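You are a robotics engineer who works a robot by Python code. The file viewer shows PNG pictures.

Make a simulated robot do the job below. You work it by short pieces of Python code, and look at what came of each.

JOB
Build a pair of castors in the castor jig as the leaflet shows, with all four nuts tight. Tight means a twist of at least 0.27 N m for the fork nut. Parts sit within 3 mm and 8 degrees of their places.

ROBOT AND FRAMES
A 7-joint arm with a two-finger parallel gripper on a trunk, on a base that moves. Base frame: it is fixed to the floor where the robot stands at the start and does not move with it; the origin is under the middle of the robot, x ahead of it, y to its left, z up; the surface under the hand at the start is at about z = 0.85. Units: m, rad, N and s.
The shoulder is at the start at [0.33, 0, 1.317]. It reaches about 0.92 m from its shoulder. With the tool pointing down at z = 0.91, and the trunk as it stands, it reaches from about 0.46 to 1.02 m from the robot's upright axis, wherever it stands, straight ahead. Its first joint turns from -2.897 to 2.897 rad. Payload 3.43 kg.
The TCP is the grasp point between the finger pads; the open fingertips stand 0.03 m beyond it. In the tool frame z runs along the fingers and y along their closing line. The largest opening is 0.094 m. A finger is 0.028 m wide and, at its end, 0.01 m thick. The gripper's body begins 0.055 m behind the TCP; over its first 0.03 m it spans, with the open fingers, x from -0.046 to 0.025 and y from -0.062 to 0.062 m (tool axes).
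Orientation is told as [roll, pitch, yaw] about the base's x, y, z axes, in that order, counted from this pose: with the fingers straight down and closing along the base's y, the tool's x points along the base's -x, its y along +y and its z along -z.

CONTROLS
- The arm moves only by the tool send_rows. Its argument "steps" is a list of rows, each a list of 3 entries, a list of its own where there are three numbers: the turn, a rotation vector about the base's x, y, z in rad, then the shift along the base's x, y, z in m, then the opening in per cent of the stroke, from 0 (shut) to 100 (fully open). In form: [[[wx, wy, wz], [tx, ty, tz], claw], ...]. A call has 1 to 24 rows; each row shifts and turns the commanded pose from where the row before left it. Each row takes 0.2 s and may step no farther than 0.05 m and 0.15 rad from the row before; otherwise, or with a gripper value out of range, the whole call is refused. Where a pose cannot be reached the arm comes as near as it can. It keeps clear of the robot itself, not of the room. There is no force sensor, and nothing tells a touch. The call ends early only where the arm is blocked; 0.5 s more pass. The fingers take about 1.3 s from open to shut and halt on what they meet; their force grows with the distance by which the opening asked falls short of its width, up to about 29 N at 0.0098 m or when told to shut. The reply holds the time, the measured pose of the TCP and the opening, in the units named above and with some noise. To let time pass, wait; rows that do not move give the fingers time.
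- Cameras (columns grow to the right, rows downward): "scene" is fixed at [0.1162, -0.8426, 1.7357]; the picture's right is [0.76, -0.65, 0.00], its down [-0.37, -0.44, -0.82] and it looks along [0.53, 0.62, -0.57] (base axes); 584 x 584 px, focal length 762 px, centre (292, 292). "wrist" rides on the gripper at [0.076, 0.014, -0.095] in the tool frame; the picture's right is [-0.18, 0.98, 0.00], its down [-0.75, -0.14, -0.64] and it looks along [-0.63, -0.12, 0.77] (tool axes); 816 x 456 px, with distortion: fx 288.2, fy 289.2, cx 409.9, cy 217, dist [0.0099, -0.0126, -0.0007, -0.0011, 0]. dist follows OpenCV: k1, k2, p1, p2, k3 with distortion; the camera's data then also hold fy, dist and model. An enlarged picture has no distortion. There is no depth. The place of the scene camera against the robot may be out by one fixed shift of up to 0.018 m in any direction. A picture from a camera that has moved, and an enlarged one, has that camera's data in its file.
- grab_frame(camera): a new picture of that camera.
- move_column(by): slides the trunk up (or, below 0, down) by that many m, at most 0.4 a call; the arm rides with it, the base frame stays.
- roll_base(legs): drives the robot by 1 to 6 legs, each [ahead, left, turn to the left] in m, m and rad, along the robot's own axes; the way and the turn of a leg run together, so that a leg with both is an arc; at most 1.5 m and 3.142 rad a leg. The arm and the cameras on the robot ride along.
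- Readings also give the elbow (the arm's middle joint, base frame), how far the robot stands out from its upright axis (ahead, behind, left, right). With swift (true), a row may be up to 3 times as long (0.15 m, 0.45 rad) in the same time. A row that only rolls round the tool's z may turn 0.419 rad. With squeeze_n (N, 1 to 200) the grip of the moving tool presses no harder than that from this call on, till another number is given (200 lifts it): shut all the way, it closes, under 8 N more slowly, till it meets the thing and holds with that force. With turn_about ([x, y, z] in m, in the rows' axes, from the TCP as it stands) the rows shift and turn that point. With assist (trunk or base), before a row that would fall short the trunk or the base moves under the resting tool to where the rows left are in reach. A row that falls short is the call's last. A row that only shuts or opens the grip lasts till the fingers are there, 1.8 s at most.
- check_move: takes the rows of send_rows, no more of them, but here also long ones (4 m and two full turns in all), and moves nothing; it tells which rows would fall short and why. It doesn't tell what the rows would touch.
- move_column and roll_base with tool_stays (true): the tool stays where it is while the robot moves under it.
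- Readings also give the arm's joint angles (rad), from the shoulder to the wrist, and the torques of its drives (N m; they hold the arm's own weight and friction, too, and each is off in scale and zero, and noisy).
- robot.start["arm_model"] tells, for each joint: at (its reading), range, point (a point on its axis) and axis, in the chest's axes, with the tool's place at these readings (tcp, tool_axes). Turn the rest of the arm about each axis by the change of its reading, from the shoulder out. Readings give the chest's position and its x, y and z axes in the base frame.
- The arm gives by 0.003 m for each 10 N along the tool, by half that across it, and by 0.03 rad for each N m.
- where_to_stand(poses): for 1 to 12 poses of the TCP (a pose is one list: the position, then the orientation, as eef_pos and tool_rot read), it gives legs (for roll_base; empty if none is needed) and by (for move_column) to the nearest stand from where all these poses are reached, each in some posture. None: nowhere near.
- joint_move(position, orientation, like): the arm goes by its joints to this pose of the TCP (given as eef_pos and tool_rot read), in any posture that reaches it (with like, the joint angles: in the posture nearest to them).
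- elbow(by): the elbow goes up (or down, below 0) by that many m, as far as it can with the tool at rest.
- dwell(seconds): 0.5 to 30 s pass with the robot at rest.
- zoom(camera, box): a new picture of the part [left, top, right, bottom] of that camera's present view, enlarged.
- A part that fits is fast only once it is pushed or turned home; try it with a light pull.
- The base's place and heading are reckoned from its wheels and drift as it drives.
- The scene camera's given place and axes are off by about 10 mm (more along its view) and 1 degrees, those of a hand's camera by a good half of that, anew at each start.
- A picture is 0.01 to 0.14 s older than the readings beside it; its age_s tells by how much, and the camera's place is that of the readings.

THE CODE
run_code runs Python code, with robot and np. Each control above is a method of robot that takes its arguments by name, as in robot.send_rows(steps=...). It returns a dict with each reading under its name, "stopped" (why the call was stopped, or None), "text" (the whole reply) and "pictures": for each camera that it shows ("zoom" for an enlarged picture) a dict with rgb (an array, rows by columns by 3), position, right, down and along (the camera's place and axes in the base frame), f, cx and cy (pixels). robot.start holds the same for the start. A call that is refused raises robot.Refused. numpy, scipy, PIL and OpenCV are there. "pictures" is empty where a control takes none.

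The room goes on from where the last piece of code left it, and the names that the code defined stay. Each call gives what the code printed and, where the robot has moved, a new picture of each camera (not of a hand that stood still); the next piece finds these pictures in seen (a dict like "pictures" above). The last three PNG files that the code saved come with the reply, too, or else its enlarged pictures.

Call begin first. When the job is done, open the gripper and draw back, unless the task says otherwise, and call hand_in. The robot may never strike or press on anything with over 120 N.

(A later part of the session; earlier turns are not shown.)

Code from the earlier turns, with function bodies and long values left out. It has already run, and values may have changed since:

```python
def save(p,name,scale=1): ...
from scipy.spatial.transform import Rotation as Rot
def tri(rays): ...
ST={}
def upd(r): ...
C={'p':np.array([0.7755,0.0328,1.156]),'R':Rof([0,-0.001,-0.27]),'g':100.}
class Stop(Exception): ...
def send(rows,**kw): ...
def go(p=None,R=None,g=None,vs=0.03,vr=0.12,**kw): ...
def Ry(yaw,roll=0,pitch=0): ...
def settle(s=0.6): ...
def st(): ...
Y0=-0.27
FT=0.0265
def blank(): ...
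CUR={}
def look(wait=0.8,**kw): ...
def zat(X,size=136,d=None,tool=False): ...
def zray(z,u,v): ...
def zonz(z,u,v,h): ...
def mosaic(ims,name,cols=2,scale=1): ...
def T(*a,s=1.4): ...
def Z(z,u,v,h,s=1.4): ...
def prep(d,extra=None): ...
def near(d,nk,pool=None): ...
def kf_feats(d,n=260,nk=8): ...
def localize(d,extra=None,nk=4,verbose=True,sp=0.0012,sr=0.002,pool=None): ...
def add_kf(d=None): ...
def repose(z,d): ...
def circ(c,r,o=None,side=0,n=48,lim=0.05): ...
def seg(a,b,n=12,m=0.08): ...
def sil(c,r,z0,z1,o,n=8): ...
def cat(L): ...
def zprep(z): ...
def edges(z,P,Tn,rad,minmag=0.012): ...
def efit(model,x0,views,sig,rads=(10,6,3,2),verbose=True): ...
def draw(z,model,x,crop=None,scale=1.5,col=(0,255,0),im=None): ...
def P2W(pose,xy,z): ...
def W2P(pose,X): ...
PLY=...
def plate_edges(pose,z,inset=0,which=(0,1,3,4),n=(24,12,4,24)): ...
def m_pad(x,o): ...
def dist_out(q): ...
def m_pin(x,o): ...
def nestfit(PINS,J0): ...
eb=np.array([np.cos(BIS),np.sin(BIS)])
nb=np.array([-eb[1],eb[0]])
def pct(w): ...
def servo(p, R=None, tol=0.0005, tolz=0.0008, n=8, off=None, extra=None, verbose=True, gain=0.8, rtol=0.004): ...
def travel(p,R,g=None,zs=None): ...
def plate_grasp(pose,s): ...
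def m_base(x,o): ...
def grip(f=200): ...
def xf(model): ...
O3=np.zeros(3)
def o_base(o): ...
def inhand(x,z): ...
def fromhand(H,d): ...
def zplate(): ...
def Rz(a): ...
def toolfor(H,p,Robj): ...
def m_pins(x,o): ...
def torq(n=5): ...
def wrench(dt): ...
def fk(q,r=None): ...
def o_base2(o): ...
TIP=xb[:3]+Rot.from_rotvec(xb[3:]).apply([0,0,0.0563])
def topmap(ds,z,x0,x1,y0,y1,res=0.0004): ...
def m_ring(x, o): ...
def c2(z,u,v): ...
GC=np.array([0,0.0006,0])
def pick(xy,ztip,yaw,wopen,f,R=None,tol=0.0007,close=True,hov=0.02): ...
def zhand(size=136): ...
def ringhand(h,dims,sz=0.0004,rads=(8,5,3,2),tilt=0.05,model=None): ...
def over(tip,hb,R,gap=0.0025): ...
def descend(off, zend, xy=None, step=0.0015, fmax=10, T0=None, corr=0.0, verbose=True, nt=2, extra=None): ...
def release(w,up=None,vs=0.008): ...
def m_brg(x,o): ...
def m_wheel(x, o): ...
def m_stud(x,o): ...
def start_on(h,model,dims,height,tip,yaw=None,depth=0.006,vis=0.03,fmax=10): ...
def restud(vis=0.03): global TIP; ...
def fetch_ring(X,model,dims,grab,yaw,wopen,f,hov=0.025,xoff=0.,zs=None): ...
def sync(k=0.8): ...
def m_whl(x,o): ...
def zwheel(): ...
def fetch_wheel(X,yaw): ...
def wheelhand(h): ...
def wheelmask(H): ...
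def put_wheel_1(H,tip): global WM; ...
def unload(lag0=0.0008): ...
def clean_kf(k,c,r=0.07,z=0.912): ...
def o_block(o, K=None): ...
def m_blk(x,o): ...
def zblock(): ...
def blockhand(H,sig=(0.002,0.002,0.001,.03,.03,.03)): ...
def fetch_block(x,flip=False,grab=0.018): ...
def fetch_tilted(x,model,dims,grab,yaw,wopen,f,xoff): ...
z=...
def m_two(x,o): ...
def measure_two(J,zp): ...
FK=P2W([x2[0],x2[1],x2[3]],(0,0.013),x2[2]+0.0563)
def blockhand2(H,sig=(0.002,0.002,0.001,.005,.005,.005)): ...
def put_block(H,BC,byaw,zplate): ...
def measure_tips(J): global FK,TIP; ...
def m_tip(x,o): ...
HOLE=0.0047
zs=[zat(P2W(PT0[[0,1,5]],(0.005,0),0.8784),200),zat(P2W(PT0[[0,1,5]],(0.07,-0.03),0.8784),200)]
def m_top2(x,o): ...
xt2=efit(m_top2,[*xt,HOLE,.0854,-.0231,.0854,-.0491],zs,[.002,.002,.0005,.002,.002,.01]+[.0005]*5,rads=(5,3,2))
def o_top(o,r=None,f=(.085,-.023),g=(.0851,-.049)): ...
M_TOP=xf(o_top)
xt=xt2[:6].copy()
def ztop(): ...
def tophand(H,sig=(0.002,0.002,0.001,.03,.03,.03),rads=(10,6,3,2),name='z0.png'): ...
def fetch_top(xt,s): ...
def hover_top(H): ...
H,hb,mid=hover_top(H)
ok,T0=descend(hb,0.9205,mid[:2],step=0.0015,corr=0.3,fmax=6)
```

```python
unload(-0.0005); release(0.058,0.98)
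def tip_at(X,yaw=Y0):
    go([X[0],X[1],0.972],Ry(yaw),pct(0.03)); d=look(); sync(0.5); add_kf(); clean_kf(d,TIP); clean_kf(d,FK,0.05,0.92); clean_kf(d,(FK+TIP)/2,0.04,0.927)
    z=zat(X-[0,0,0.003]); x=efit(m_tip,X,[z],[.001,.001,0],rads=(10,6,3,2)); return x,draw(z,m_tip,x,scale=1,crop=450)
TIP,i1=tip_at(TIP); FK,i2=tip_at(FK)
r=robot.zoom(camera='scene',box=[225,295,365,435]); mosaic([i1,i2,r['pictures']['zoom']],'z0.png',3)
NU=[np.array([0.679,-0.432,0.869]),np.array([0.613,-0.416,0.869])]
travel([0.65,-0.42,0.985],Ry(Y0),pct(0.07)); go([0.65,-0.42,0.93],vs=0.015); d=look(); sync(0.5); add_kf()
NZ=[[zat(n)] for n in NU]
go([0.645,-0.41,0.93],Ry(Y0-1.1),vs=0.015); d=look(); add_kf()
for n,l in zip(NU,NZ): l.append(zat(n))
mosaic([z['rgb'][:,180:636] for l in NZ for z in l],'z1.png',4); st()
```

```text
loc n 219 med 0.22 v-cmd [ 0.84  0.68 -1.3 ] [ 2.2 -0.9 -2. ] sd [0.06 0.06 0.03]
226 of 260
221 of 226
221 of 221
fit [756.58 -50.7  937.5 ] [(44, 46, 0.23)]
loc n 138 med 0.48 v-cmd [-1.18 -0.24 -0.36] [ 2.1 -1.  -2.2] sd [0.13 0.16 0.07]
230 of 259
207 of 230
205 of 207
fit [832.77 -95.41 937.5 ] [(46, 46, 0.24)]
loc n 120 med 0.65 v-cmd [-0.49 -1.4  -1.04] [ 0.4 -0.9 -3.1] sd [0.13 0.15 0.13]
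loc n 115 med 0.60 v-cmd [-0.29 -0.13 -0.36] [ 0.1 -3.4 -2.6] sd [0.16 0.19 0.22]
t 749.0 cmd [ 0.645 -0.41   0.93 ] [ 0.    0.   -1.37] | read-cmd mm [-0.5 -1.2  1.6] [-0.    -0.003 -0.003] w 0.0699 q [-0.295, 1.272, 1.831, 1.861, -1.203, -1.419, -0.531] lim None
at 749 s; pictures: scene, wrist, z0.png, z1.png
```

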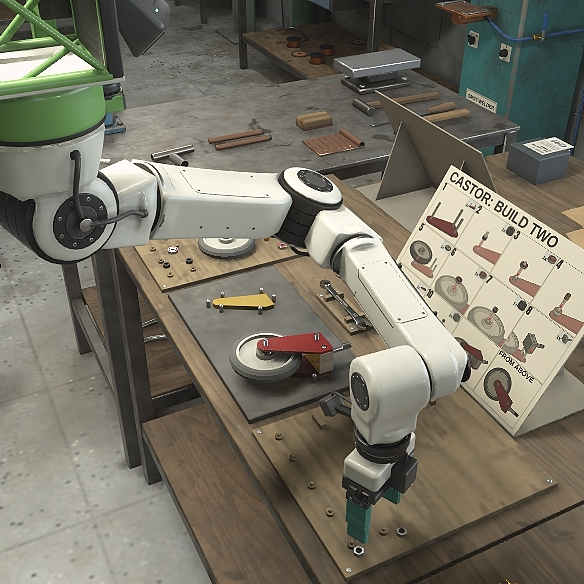

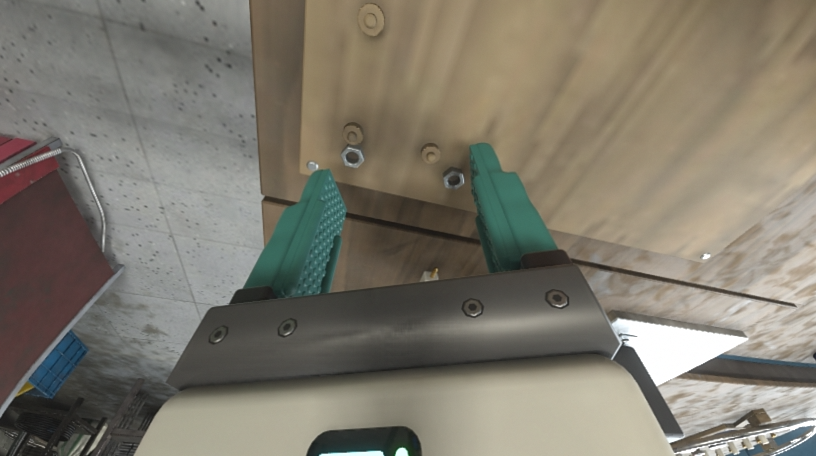

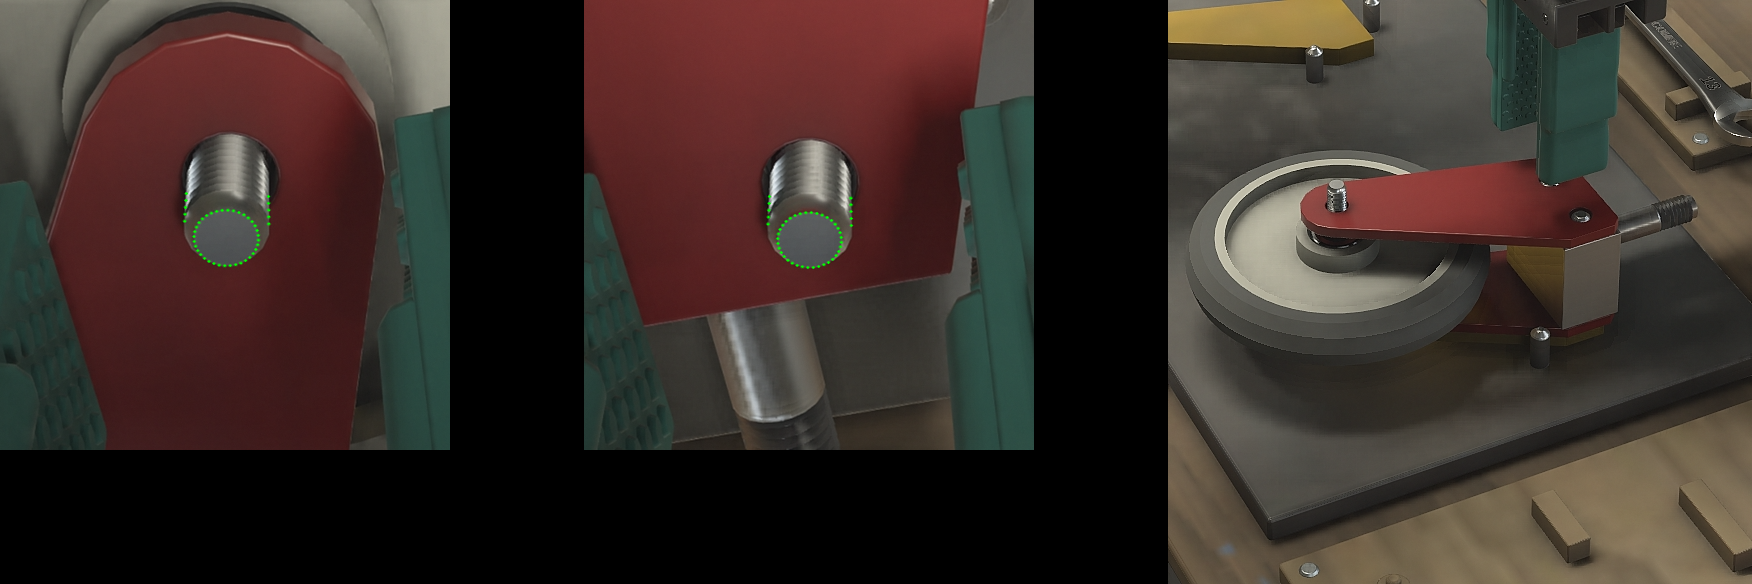

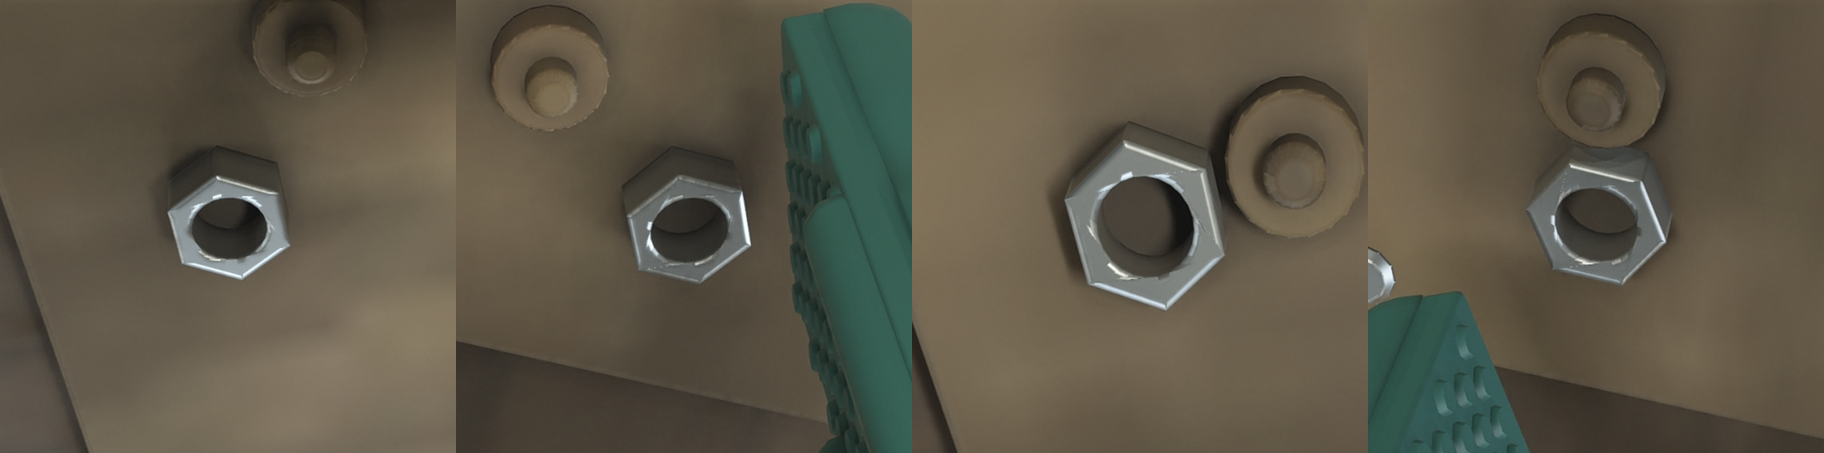

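```python
def m_nut(x,o):
    # cx,cy,ztop,half AF,hole r,height,tiltx,tilty,yaw of a corner
    R=Rot.from_rotvec([x[6],x[7],0]).as_matrix()@Rz(x[8]); ol=(o-x[:3])@R; rc=x[3]/np.cos(np.pi/6)
    c=[np.array([rc*np.cos(k*np.pi/3),rc*np.sin(k*np.pi/3),0]) for k in range(6)]; dn=np.array([0,0,-x[5]])
    vis=[((c[k]+c[(k+1)%6])/2)@(ol-(c[k]+c[(k+1)%6])/2)>0.00005 for k in range(6)]
    L=[circ(O3,x[4],n=30)]
    for k in range(6):
        s=seg(c[k],c[(k+1)%6],7,0.18); L.append((s[0],s[1],s[2]*(0.4 if vis[k] else 1)))
        s=seg(c[k]+dn,c[(k+1)%6]+dn,6,0.18); L.append((s[0],s[1],s[2]*vis[k]))
        s=seg(c[k],c[k]+dn,3,0.25); L.append((s[0],s[1],s[2]*(vis[k]!=vis[k-1])))
    P,Tn,w=cat(L); return P@R.T+x[:3],Tn@R.T,w
ND=[0.0065,0.0043,0.0065]; XN=[]; ims=[]
for l,cs_,cr_ in zip(NZ,(((409,228),(413,229)),((413,225),(409,222))),((469,246),(492,256))):
    X,e=tri([zray(z,*u) for z,u in zip(l,cs_)]); c=zonz(l[0],*cr_,X[2]); yaw=np.arctan2(*(c-X)[1::-1])
    x=efit(m_nut,[*X,*ND,0,0,yaw],l,[.001]*3+[.0003,.0005,.001,0,0,.1],rads=(8,5,3,2)); XN.append(x); ims+=[draw(z,m_nut,x,crop=400) for z in l]
mosaic(ims,'z1.png',4)
PEG=[tri([zray(NZ[0][0],490,66),zray(NZ[0][1],276,94)])[0],tri([zray(NZ[1][0],563,178),zray(NZ[1][1],408,104)])[0]]
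for x,p in zip(XN,PEG): print(p*1e3,np.linalg.norm((p-x[:3])[:2]),'dir to peg',np.arctan2(*(p-x[:3])[1::-1]),'corners',(x[8]%(np.pi/3))+np.arange(-3,3)*np.pi/3)
```

```text
fit [ 679.56 -432.21  869.25    6.43    4.33    6.37    0.      0.    794.  ] [(93, 96, 0.73), (89, 90, 0.39)]
fit [ 612.99 -415.66  869.21    6.46    4.36    6.57    0.      0.    786.27] [(95, 96, 0.18), (62, 96, 0.74)]
[ 662.9182 -414.2865  871.537 ] 0.024459333613732724 dir to peg 2.319243951891949 corners [-2.3476 -1.3004 -0.2532  0.794   1.8412  2.8884]
[ 614.9484 -401.5742  870.7253] 0.01422470748661291 dir to peg 1.4328992503382332 corners [-2.3553 -1.3081 -0.2609  0.7863  1.8335  2.8807]
at 749 s; pictures: z1.png
```

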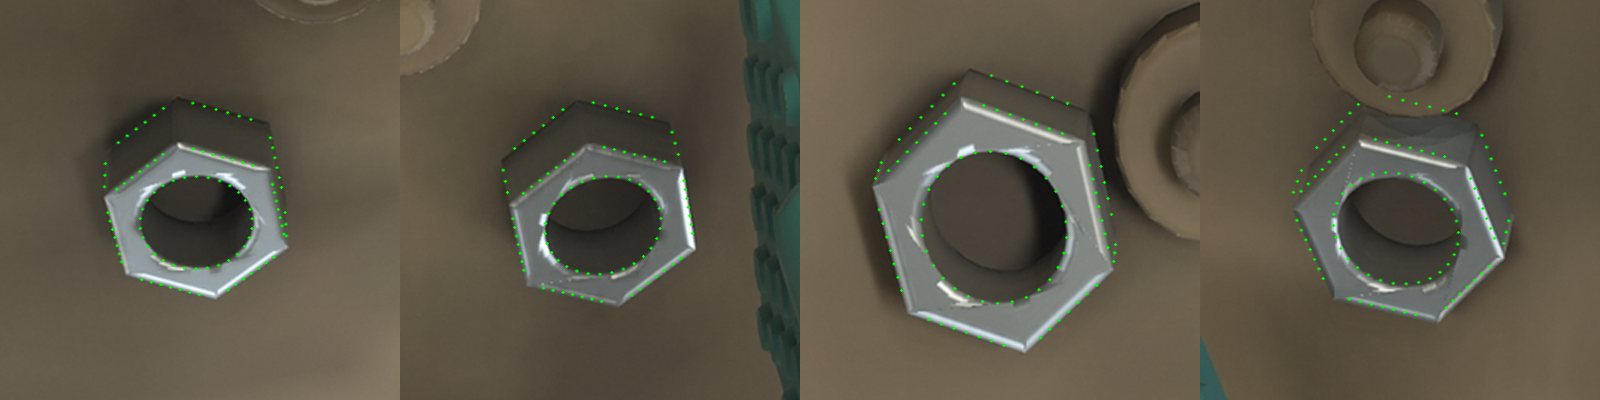

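```python
ND=[0.00645,0.00435,0.0065]
def toolyaw(R=None): R=C['R'] if R is None else R; return np.arctan2(-R[1,0],-R[0,0])
def nuthand(h,sz=0.0003,rads=(10,6,3,2),tilt=0.03):
    d=CUR['d']; z=zhand()
    x=efit(m_nut,[*(d['vp']+d['vR']@h),*ND,0,0,toolyaw(d['vR'])],[z],[.002,.002,sz,0,0,0,tilt,tilt,.03],rads=rads)
    h2=z['tR'].T@(x[:3]-z['tp']); print('  in hand',(h2*1e3).round(2),'tilt',x[6:8].round(3),'yaw',round(x[8]-toolyaw(d['vR']),3)); return h2,x,z
def fetch_nut(x,yaw,xoff=0.,grab=0.0045,wopen=0.020,f=200,lift=0.015):
    x=np.array(x); x[8]+=np.round((yaw-x[8])/(np.pi/3))*np.pi/3; R=Ry(x[8]); off=GC+[xoff,0,FT]; X=x[:3].copy()
    p=X-[0,0,grab]-R@off
    if np.linalg.norm((C['p']-p)[:2])>0.08: travel(p+[0,0,0.05],R,pct(wopen))
    go(p+[0,0,0.02],R,pct(wopen),vs=0.012); d=look(); sync(0.4); add_kf()
    z=zat(X); x=efit(m_nut,x,[z],[.003,.003,.0003,0,0,0,0,0,.1],rads=(16,10,6,3,2)); im0=draw(z,m_nut,x,crop=450,scale=1)
    P,Tn,w=m_nut(x,z['o']); E,n,ww=edges(z,P,Tn,2); frac=((ww*w)>0).sum()/(w>0).sum()
    if np.linalg.norm(x[:2]-X[:2])>0.002 or frac<0.5: save(im0,'z1.png'); raise Stop('nut is not where expected')
    R=Ry(x[8]); tgt=x[:3]-[0,0,grab]; p=tgt-R@off
    go(p+[0,0,0.005]-0.6*(d['vp']-d['cp']),R,vs=0.006); servo(tgt+[0,0,0.005],R,off=off,tol=0.0006,tolz=0.001,n=5)
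    go(C['p']-[0,0,0.0045],vs=0.003); servo(tgt,R,off=off,tol=0.0008,tolz=0.0005,n=6)
    z=zhand(); x=efit(m_nut,x,[z],[.002,.002,.0003,0,0,0,0,0,.05],rads=(10,6,3,2)); h=z['tR'].T@(x[:3]-z['tp']); print('before grip',(h*1e3).round(2))
    im1=draw(z,m_nut,x,crop=450,scale=1)
    grip(f); go(C['p']+[0,0,lift],vs=0.005); look(verbose=False)
    h[1]=GC[1]; h,x,z=nuthand(h)
    mosaic([im0,im1,draw(z,m_nut,x,crop=450,scale=1)],'z0.png',3)
    return h
h=fetch_nut(XN[0],-1.3,xoff=0.002,f=20)
for yaw in (1.7,-3.7):
    pass
```

```text
loc n 96 med 0.58 v-cmd [-0.52  0.35  0.16] [ 2.6  0.1 -2.9] sd [0.13 0.15 0.19]
fit [  679.59  -432.26   869.43     6.43     4.33     6.37     0.       0.   -1307.71] [(96, 96, 0.29)]
 servo 0 [-0.31 -0.23  0.44] [2.4 0.  4. ] n 142 sd 0.09
 servo 0 [-1.15 -0.4   0.92] [ 2.2 -0.2  4. ] n 129 sd 0.1
 servo 1 [ 0.77 -0.37  0.14] [ 2.   0.2 -4.9] n 121 sd 0.11
 servo 2 [-0.18  0.41 -0.35] [ 2.6  0.1 -4.6] n 127 sd 0.11
fit [  679.54  -432.03   869.54     6.43     4.33     6.37     0.       0.   -1299.99] [(89, 96, 0.36)]
before grip [ 1.8   0.69 21.54]
grip w 0.0126
fit [  679.92  -431.44   883.72     6.45     4.35     6.5     24.65   -19.07 -1295.58] [(62, 96, 0.55)]
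  in hand [ 2.16  0.83 21.82] tilt [ 0.025 -0.019] yaw 0.017
at 760 s; pictures: scene, wrist, z0.png
```

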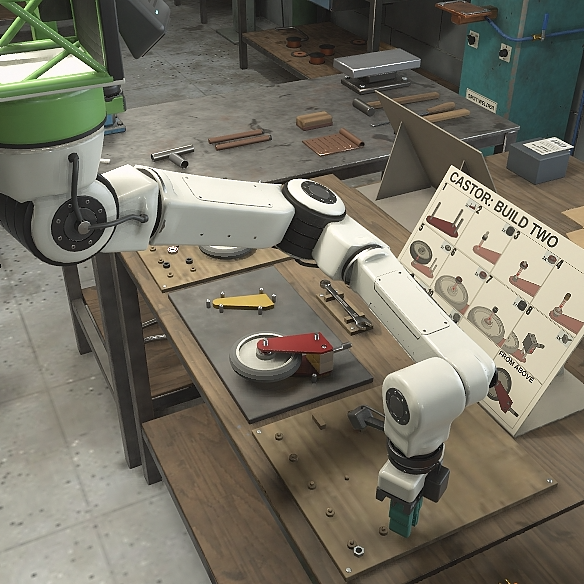

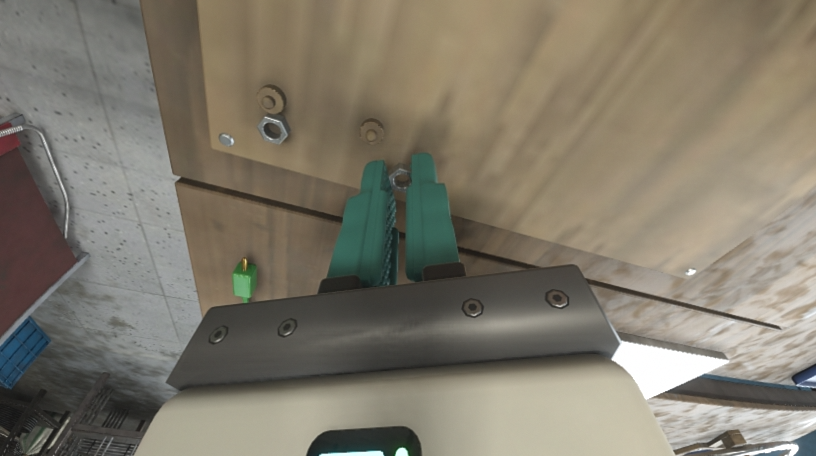

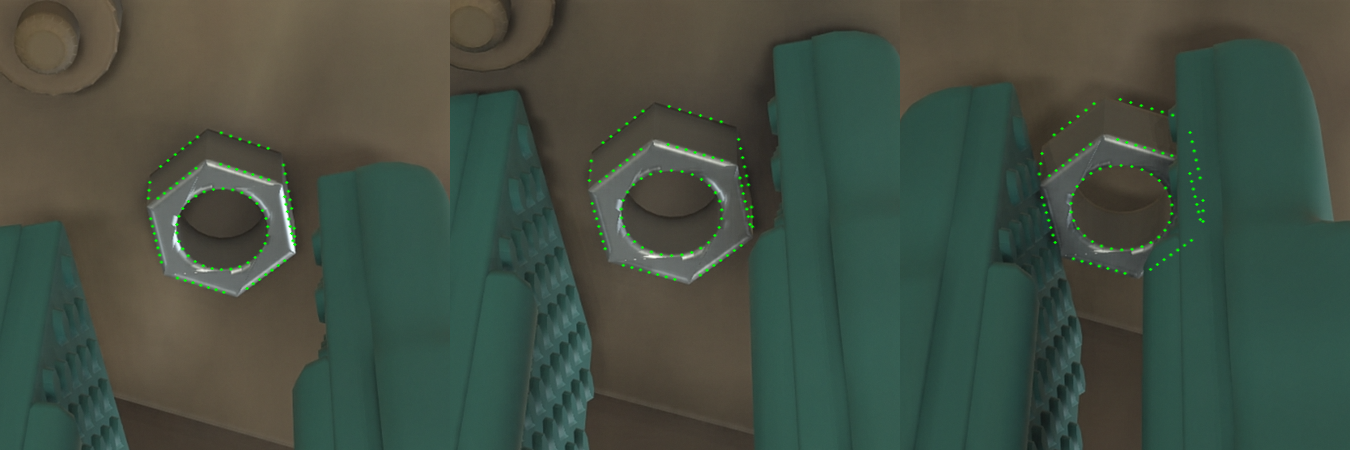

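```python
def nut_touch(h,tip,yaw=None):
    R=Ry(Y0 if yaw is None else yaw); hb=h+[0,0,0.0065]
    over(tip,hb,R); look(verbose=False); sync(0.5)
    h,x,z=nuthand(h,sz=0.0001,tilt=0.01); hb=h+[0,0,0.0065]
    servo(tip+[0,0,0.0015],R,off=hb,tol=0.0003,tolz=0.0008,n=14,verbose=False); d=CUR['d']; print('aligned',((d['vp']+d['vR']@hb-tip)*1e3).round(2))
    z=zhand(); im0=draw(z,m_tip,tip,scale=1)
    ok,T0=descend(hb,tip[2]-0.005,tip[:2],step=0.001,fmax=4,corr=0.3,nt=4); print('free',ok)
    h2,x,z=nuthand(h,sz=0.0005)
    mosaic([im0,draw(z,m_tip,tip,scale=1,im=draw(z,m_nut,x,scale=1),col=(255,0,255))],'z1.png')
    return h,hb,T0
h,hb,T0=nut_touch(h,TIP); st()
for a in (-3.4,2.0):
    print(robot.check_move(steps=[[[0,0,a],[0,0,0],0]])['text'])
```

```text
fit [ 757.49  -50.54  946.49    6.45    4.35    6.5     3.15   -0.99 -277.  ] [(64, 96, 0.4)]
  in hand [ 2.06  0.8  21.84] tilt [ 0.003 -0.001] yaw 0.001
aligned [-0.04 -0.2   1.47]
  at [  0.32  -0.02 937.76] lag 0.09 F [ 0.2 -0.5  1.1] w 0.0126
  at [  0.31  -0.03 937.76] lag 1.09 F [ 0.4 -0.2  0.9] w 0.0126
  at [  0.25   0.15 936.11] lag 0.45 F [-0.7 -0.1  0.3] w 0.0126
  at [  0.22   0.62 935.25] lag 0.59 F [-0.3 -1.3  1.9] w 0.0126
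  at [ -0.39   0.05 933.5 ] lag -0.17 F [-0.3  0.1 -1.5] w 0.0126
  at [ -0.38   0.11 933.51] lag 0.85 F [ 0.4 -0.5 -1.7] w 0.0126
  at [ -0.35   0.08 933.46] lag 1.79 F [-0.1 -0.2  4.1] w 0.0126
free False
fit [ 756.44  -50.66  939.63    6.45    4.35    6.5     1.55   -0.95 -262.97] [(62, 96, 0.22)]
  in hand [ 1.87  0.82 22.17] tilt [ 0.002 -0.001] yaw 0.007
t 794.5 cmd [ 0.7586 -0.0519  0.96  ] [ 0.      0.     -0.2643] | read-cmd mm [-2.8 -1.   1.7] [ 0.002  0.005 -0.005] w 0.0126 q [-1.419, 1.401, 1.909, 2.073, -1.257, -1.367, -0.717] lim None
every row is in reach
every row is in reach
at 794 s; pictures: scene, wrist, z1.png
```

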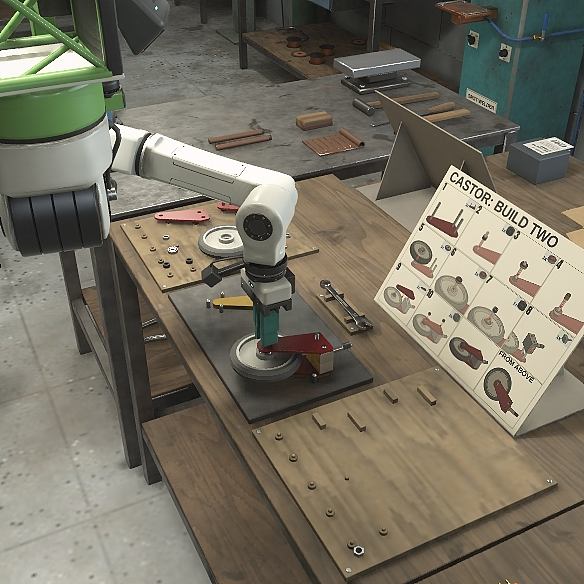

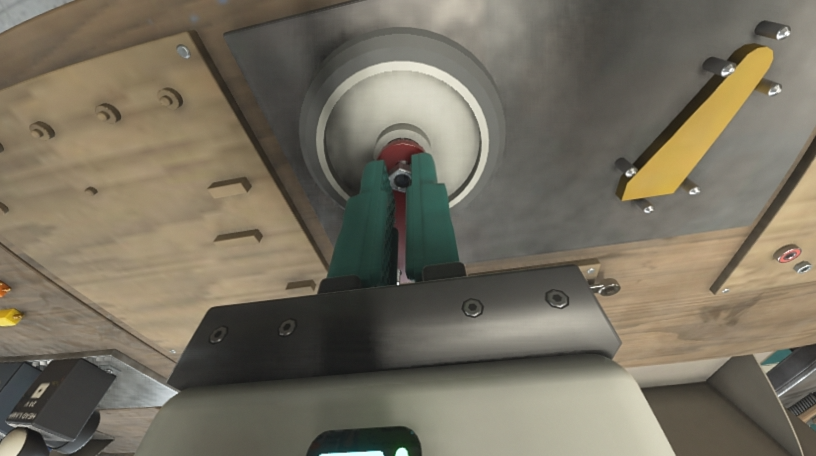

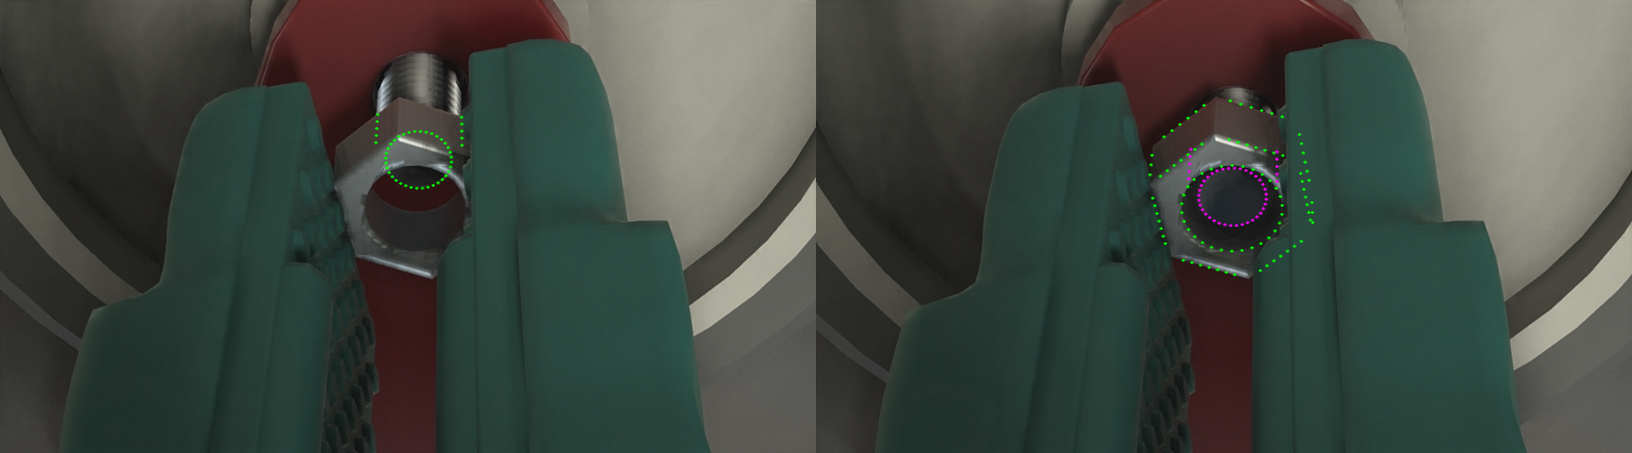

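```python
def turn(ang,hc,dz=0.,step=0.14,g=None,dxy=(0,0),**kw):
    # turns about the vertical through the tool point hc; ang<0 is clockwise from above
    n=int(np.ceil(abs(ang)/step)); c=C['p']+C['R']@hc; rows=[]; p=C['p'].copy(); R=C['R'].copy()
    for i in range(1,n+1):
        Rn=Rz(ang*i/n)@C['R']; pn=c+np.array([dxy[0],dxy[1],dz])*i/n-Rn@hc
        rows.append([[0,0,float(ang/n)],[float(a) for a in pn-p],float(C['g'] if g is None else g)]); p=pn
    return send(rows,**kw)
def nutstate(hb,tip,T0=None,tag=''):
    t=torq(3); d=look(0,verbose=False); X=d['vp']+d['vR']@hb
    print(tag,'yaw %.2f'%toolyaw(),'nut',((X-[tip[0],tip[1],0])*1e3).round(2),'v-cmd',((d['vp']-d['cp'])*1e3).round(1),'sd %.2f'%(d['sd'][:3].max()*1e3),'q7',ST['q'][6],'t7 %.2f'%t[6],'F',wrench(t-T0)[:3].round(1) if T0 is not None else '','w',ST['w'])
    return X,t
for i in range(3):
    turn(-1.047,hb,-0.0002); nutstate(hb,TIP,T0)
h2,x,z=nuthand(h); save(draw(z,m_tip,TIP,scale=1,im=draw(z,m_nut,x,scale=1),col=(255,0,255)),'z1.png')
```

```text
yaw -1.31 nut [ -0.49  -0.3  932.95] v-cmd [-0.9 -0.5  1.5] sd 0.29 q7 0.297 t7 0.25 F [ 3.8 -0.7  4.5] w 0.0126
STOPPED stopped in row 2: the arm was blocked (arm near the robot's body); the commanded pose is now the measured one
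t: 798.5
eef_pos: [0.7555, -0.0534, 0.9613]
tool_rot: [0.001, 0.002, -1.32]
gripper_width: 0.0126
joint angles: [-1.396, 1.461, 1.943, 2.086, -1.281, -1.307, 0.298]
joint torques: [1.12, 15.06, -7.6, 1.49, -0.86, -0.28, 0.24]
elbow: [0.613, 0.2274, 1.262]
joints allow a turn about the tool's z of: [0.0, -3.665]
trunk travel left (down, up): [-0.512, 0.098]
robot x, y, heading: [0.1034, 0.0028, -0.267]
stands out: [0.736, 0.45, 0.428, 0.311]
chest position: [0.4269, -0.0879, 1.3168]
chest axes: [[0.9636, -0.2674, -0.0001], [0.2674, 0.9636, -0.0001], [0.0002, 0.0001, 1.0]]
stopped in row 2: the arm was blocked (arm near the robot's body); the commanded pose is now the measured one
Traceback (most recent call last):
  File "code74", line 14, in <module>
    turn(-1.047,hb,-0.0002); nutstate(hb,TIP,T0)
    ~~~~^^^^^^^^^^^^^^^^^^^
  File "code74", line 8, in turn
    return send(rows,**kw)
  File "code11", line 20, in send
    print('STOPPED',r['stopped']); print(r['text']); raise Stop(r['stopped'])
                                                     ^^^^^^^^^^^^^^^^^^^^^^^^
Stop: stopped in row 2: the arm was blocked (arm near the robot's body); the commanded pose is now the measured one
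at 798 s; pictures: scene, wrist
```

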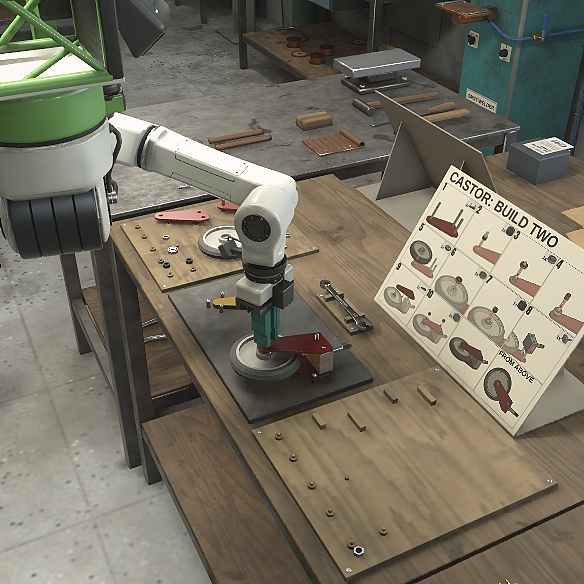

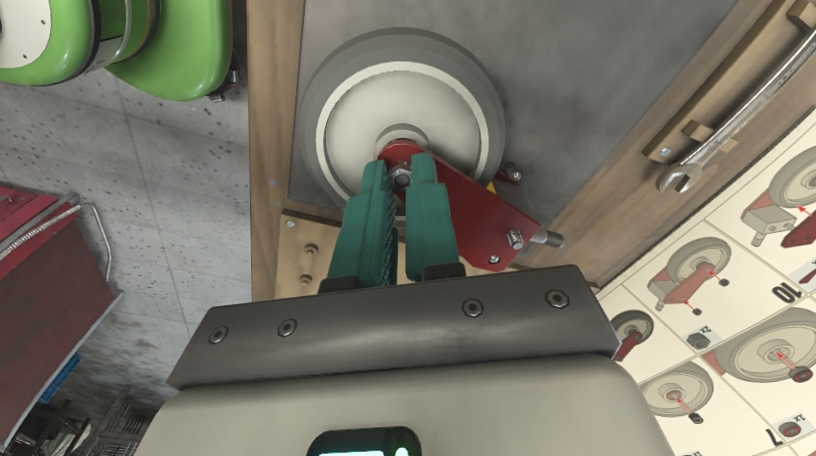

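```python
def resync():
    settle(0.6); C['p']=ST['p'].copy(); C['R']=ST['R'].copy(); d=look(0.5); sync(1.0)
resync(); nutstate(hb,TIP,T0)
for a in (-2.0,-2.4): print(robot.check_move(steps=[[[0,0,a/16],[0,0,0],0]]*16)['text'])
r=upd(robot.elbow(by=-0.08)); print(r['text'])
for a in (-2.0,-2.4): print(robot.check_move(steps=[[[0,0,a/16],[0,0,0],0]]*16)['text'])
T0n=None; nutstate(hb,TIP); blank()
```

```text
loc n 74 med 0.64 v-cmd [0.41 0.03 0.12] [-0.4 -2.1  0. ] sd [0.29 0.25 0.21]
 yaw -1.32 nut [ -0.32  -0.28 933.07] v-cmd [ 0.   0.1 -0. ] sd 0.28 q7 0.298 t7 0.18 F [ 0.2 -0.9  1.8] w 0.0126
every row is in reach
every row is in reach
t: 802.2
eef_pos: [0.7557, -0.0531, 0.9614]
tool_rot: [0.002, 0.004, -1.318]
gripper_width: 0.0126
joint angles: [-1.491, 1.222, 1.782, 2.098, -1.161, -1.574, 0.405]
joint torques: [0.86, 14.57, -7.7, 2.65, -1.05, 0.06, 0.22]
elbow: [0.5775, 0.2246, 1.1789]
trunk travel left (down, up): [-0.512, 0.098]
robot x, y, heading: [0.1035, 0.0028, -0.267]
stands out: [0.723, 0.45, 0.424, 0.311]
chest position: [0.4259, -0.0874, 1.3164]
chest axes: [[0.9636, -0.2674, -0.0002], [0.2674, 0.9636, -0.0002], [0.0003, 0.0001, 1.0]]
every row is in reach
every row is in reach
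 yaw -1.32 nut [ -0.07   0.11 933.08] v-cmd [ 0.3  0.5 -0. ] sd 0.29 q7 0.403 t7 0.19 F  w 0.0126
at 804 s; pictures: scene, wrist, none.png
```

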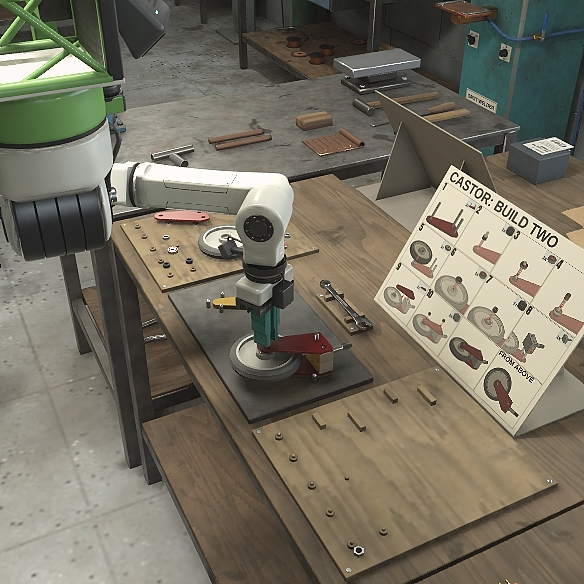

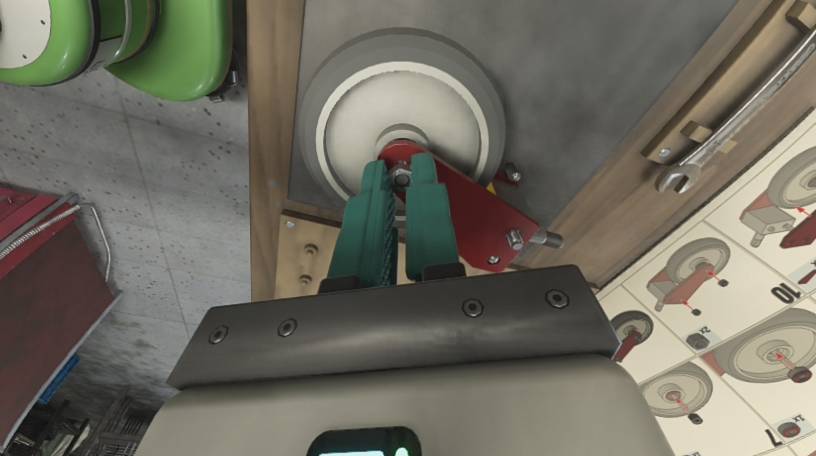

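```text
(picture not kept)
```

```python
_send0=send
def send(rows,**kw):
    try: return _send0(rows,**kw)
    except Stop:
        upd(robot.dwell(seconds=0.6)); C['p']=ST['p'].copy(); C['R']=ST['R'].copy(); raise
T0=torq(4); go(C['p']-[0,0,0.001])
for i in range(4):
    turn(-0.5236,hb,-0.0001); nutstate(hb,TIP,T0); print('   ',ST['q'],ST['r']['elbow'])
h2,x,z=nuthand(h); save(draw(z,m_tip,TIP,scale=1,im=draw(z,m_nut,x,scale=1),col=(255,0,255)),'z1.png')
```

```text
yaw -1.84 nut [  0.27  -0.9  932.43] v-cmd [ 0.5 -0.4  0.4] sd 0.54 q7 0.894 t7 0.27 F [ 1.6 -1.9  0.6] w 0.0126
    [-1.47   1.299  1.833  2.1   -1.199 -1.485  0.894] [0.5883, 0.2322, 1.2058]
 yaw -2.37 nut [ -0.25  -0.82 932.42] v-cmd [ 0.1 -0.3  0.5] sd 0.51 q7 1.393 t7 0.27 F [ 1.5 -2.6 -0.9] w 0.0126
    [-1.447  1.368  1.878  2.098 -1.236 -1.407  1.393] [0.5943, 0.2295, 1.2316]
 yaw -2.89 nut [  0.03  -0.43 932.45] v-cmd [0.4 0.  0.7] sd 0.66 q7 1.885 t7 0.19 F [ 0.  -3.9 -1.8] w 0.0126
    [-1.424  1.431  1.922  2.098 -1.262 -1.337  1.885] [0.6016, 0.231, 1.2512]
 yaw 2.87 nut [  0.58   0.25 932.96] v-cmd [0.9 0.6 1.3] sd 0.35 q7 2.416 t7 0.29 F [-1.2 -5.5 -0.4] w 0.0126
    [-1.419  1.445  1.939  2.089 -1.269 -1.312  2.416] [0.6117, 0.2301, 1.2592]
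fit [ 756.98  -50.43  939.32    6.45    4.35    6.5     1.15    0.97 2870.5 ] [(61, 96, 0.27)]
  in hand [ 1.92  0.84 21.98] tilt [0.001 0.001] yaw 0.005
at 817 s; pictures: scene, wrist, z1.png
```

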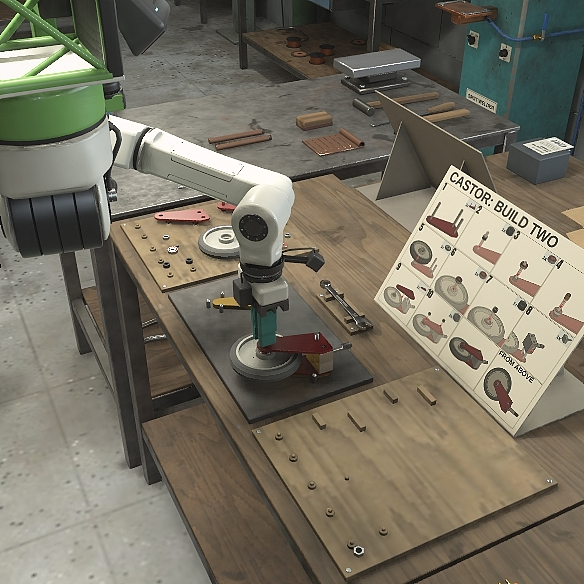

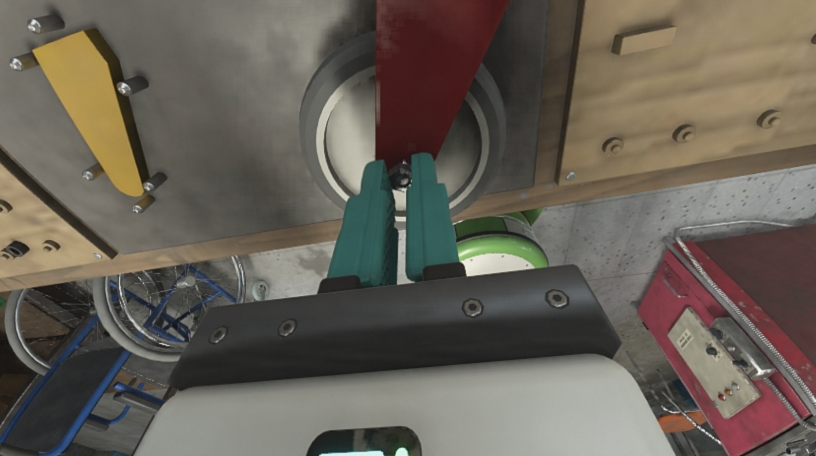

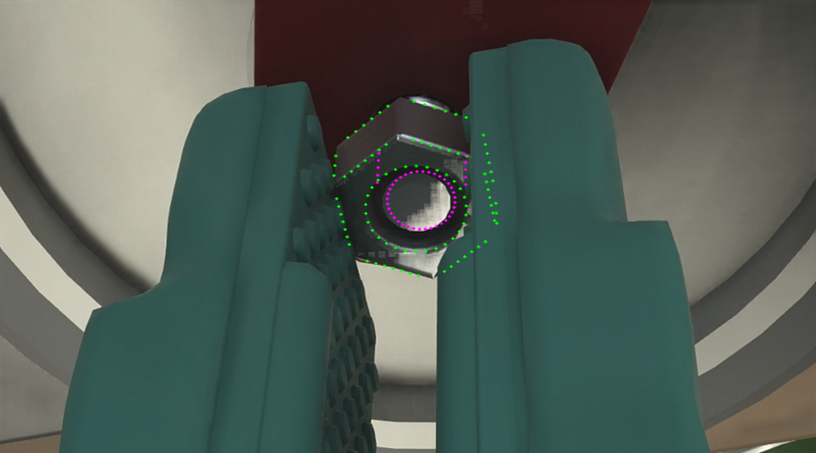

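```python
def m_nutstud(x,o):
    # cx,cy,ztip, nut top minus tip, nut yaw
    a=m_nut([x[0],x[1],x[2]+x[3],*ND,0,0,x[4]],o); c=circ(x[:3],0.00295,n=36)
    w=a[2].copy()
    if x[3]<0: w[:30]*=0.0
    return cat([(a[0],a[1],w),c])
def nutlook(tip,rel,nyaw,name=None,sy=0.08):
    d=look(verbose=False); z=zat(tip)
    x=efit(m_nutstud,[*tip,rel,nyaw],[z],[.0015,.0015,0,.0007,sy],rads=(12,8,5,3,2),verbose=False)
    P,Tn,w=m_nutstud(x,z['o']); E,n,ww=edges(z,P,Tn,2); frac=((ww*w)>0).sum()/(w>0).sum()
    print(' nut axis',((x[:2]-tip[:2])*1e3).round(2),'top-tip %.2f'%(x[3]*1e3),'yaw err %.3f'%(x[4]-nyaw),'frac %.2f'%frac,'sd %.2f'%(d['sd'][:3].max()*1e3))
    return x,draw(z,m_nutstud,x,scale=1,crop=300)
HC=GC+[0,0,FT]; PITCH=0.00125; ZPL=0.9275
def regrip(tip,rel,back,f=20):
    y0=toolyaw()
    go(g=pct(0.022),squeeze_n=200); settle(0.3)
    zt=max(tip[2]+rel-0.0052,ZPL+0.0014+PITCH*back/2/np.pi)
    c=C['p']+C['R']@HC; d=CUR['d']
    go(C['p']+[tip[0]-c[0],tip[1]-c[1],zt+0.001-c[2]],vs=0.002)
    turn(back,HC)
    x,im=nutlook(tip,rel,y0+back); rel=x[3]
    zt=max(tip[2]+rel-0.0052,ZPL+0.0012+PITCH*back/2/np.pi); dy=(x[4]-toolyaw()+np.pi)%(2*np.pi)-np.pi
    d=CUR['d']; sync(0.6); R=Ry(toolyaw()+np.clip(dy,-.1,.1)); tgt=np.array([x[0],x[1],zt])
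    go(tgt-R@HC-(d['vp']-d['cp']),R,vs=0.002)
    grip(f); return rel,im
def stroke(ang,tlim=0.10,seg_=0.5236):
    t0=None; done=0; out=[]
    while done<ang-1e-6:
        a=min(seg_,ang-done); r=turn(-a,HC,-PITCH*a/2/np.pi); done+=a
        t=np.mean([r['joint torques'][6]]+[settle(0.5)['joint torques'][6] for _ in range(2)]); out.append((round(t,2),ST['w']))
        if t>0.25+tlim+0.08: break
    print('  t7,w',out,'q2',ST['q'][1]); return done
go(g=pct(0.022),squeeze_n=200); upd(robot.elbow(by=-0.04))
rel=0.0018; ims=[]
for k in range(4):
    rel,im=regrip(TIP,rel,4.1888); ims.append(im)
    done=stroke(4.1888); rel-=PITCH*done/2/np.pi
    if done<4.18: break
mosaic(ims,'z1.png',4)
```

```text
Traceback (most recent call last):
  File "code77", line 37, in <module>
    rel,im=regrip(TIP,rel,4.1888); ims.append(im)
           ~~~~~~^^^^^^^^^^^^^^^^
  File "code77", line 17, in regrip
    go(g=pct(0.022),squeeze_n=200); settle(0.3)
                                    ~~~~~~^^^^^
  File "code11", line 26, in settle
    def settle(s=0.6): return upd(robot.dwell(seconds=s))
                                  ~~~~~~~~~~~^^^^^^^^^^^
Refused: 0.3 is not a number from 0.5 to 30
at 818 s; pictures: scene, wrist
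```

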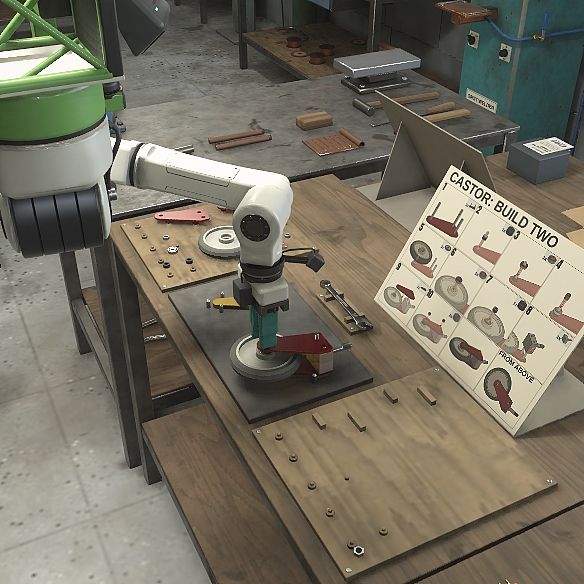

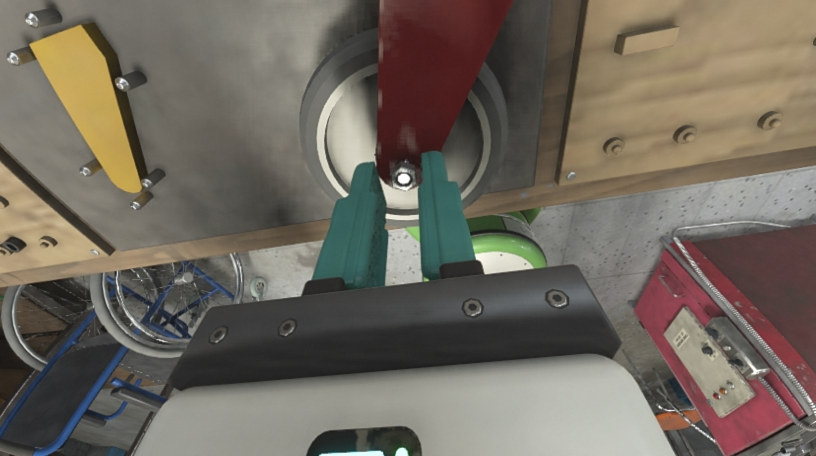

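```python
def settle(s=0.6): return upd(robot.dwell(seconds=max(s,0.5)))
rel=0.0018; ims=[]
for k in range(4):
    rel,im=regrip(TIP,rel,4.1888); ims.append(im)
    done=stroke(4.1888); rel-=PITCH*done/2/np.pi
    if done<4.18: break
mosaic(ims,'z1.png',4)
```

```text
nut axis [-0.39 -0.41] top-tip 2.37 yaw err 0.001 frac 0.82 sd 0.23
grip w 0.012
  t7,w [(np.float64(0.29), 0.012), (np.float64(0.18), 0.012), (np.float64(0.2), 0.012), (np.float64(0.22), 0.012), (np.float64(0.26), 0.012), (np.float64(0.21), 0.012), (np.float64(0.32), 0.012), (np.float64(0.3), 0.012)] q2 1.445
 nut axis [0.21 0.28] top-tip 0.29 yaw err 0.014 frac 0.95 sd 0.20
grip w 0.0124
  t7,w [(np.float64(0.24), 0.0124), (np.float64(0.29), 0.0124), (np.float64(0.24), 0.0124), (np.float64(0.27), 0.0124), (np.float64(0.27), 0.0124), (np.float64(0.24), 0.0124), (np.float64(0.29), 0.0124), (np.float64(0.27), 0.0124)] q2 1.454
 nut axis [0.41 0.15] top-tip -0.53 yaw err 0.010 frac 0.98 sd 0.21
grip w 0.0123
STOPPED stopped in row 2: the arm was blocked (arm near the robot's body); the commanded pose is now the measured one
t: 902.8
eef_pos: [0.7549, -0.0519, 0.9579]
tool_rot: [0.001, -0.006, -1.858]
gripper_width: 0.0123
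joint angles: [-1.414, 1.456, 1.929, 2.089, -1.29, -1.318, 0.855]
joint torques: [0.86, 15.4, -7.65, 1.51, -0.7, -0.24, 0.22]
elbow: [0.6115, 0.2338, 1.2561]
joints allow a turn about the tool's z of: [0.0, -4.189]
trunk travel left (down, up): [-0.505, 0.105]
robot x, y, heading: [0.1034, 0.0028, -0.267]
stands out: [0.734, 0.45, 0.43, 0.311]
chest position: [0.4256, -0.0868, 1.3095]
chest axes: [[0.9636, -0.2674, -0.0001], [0.2674, 0.9636, -0.0001], [0.0002, 0.0001, 1.0]]
stopped in row 2: the arm was blocked (arm near the robot's body); the commanded pose is now the measured one
Traceback (most recent call last):
  File "code77", line 30, in stroke
    a=min(seg_,ang-done); r=turn(-a,HC,-PITCH*a/2/np.pi); done+=a
                            ~~~~^^^^^^^^^^^^^^^^^^^^^^^^
  File "code74", line 8, in turn
    return send(rows,**kw)
  File "code76", line 4, in send
    try: return _send0(rows,**kw)
                ~~~~~~^^^^^^^^^^^
  File "code11", line 20, in send
    print('STOPPED',r['stopped']); print(r['text']); raise Stop(r['stopped'])
                                                     ^^^^^^^^^^^^^^^^^^^^^^^^
Stop: stopped in row 2: the arm was blocked (arm near the robot's body); the commanded pose is now the measured one
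at 903 s; pictures: scene, wrist, 1726_zoom.png, 1761_zoom.png, 1796_zoom.png
```

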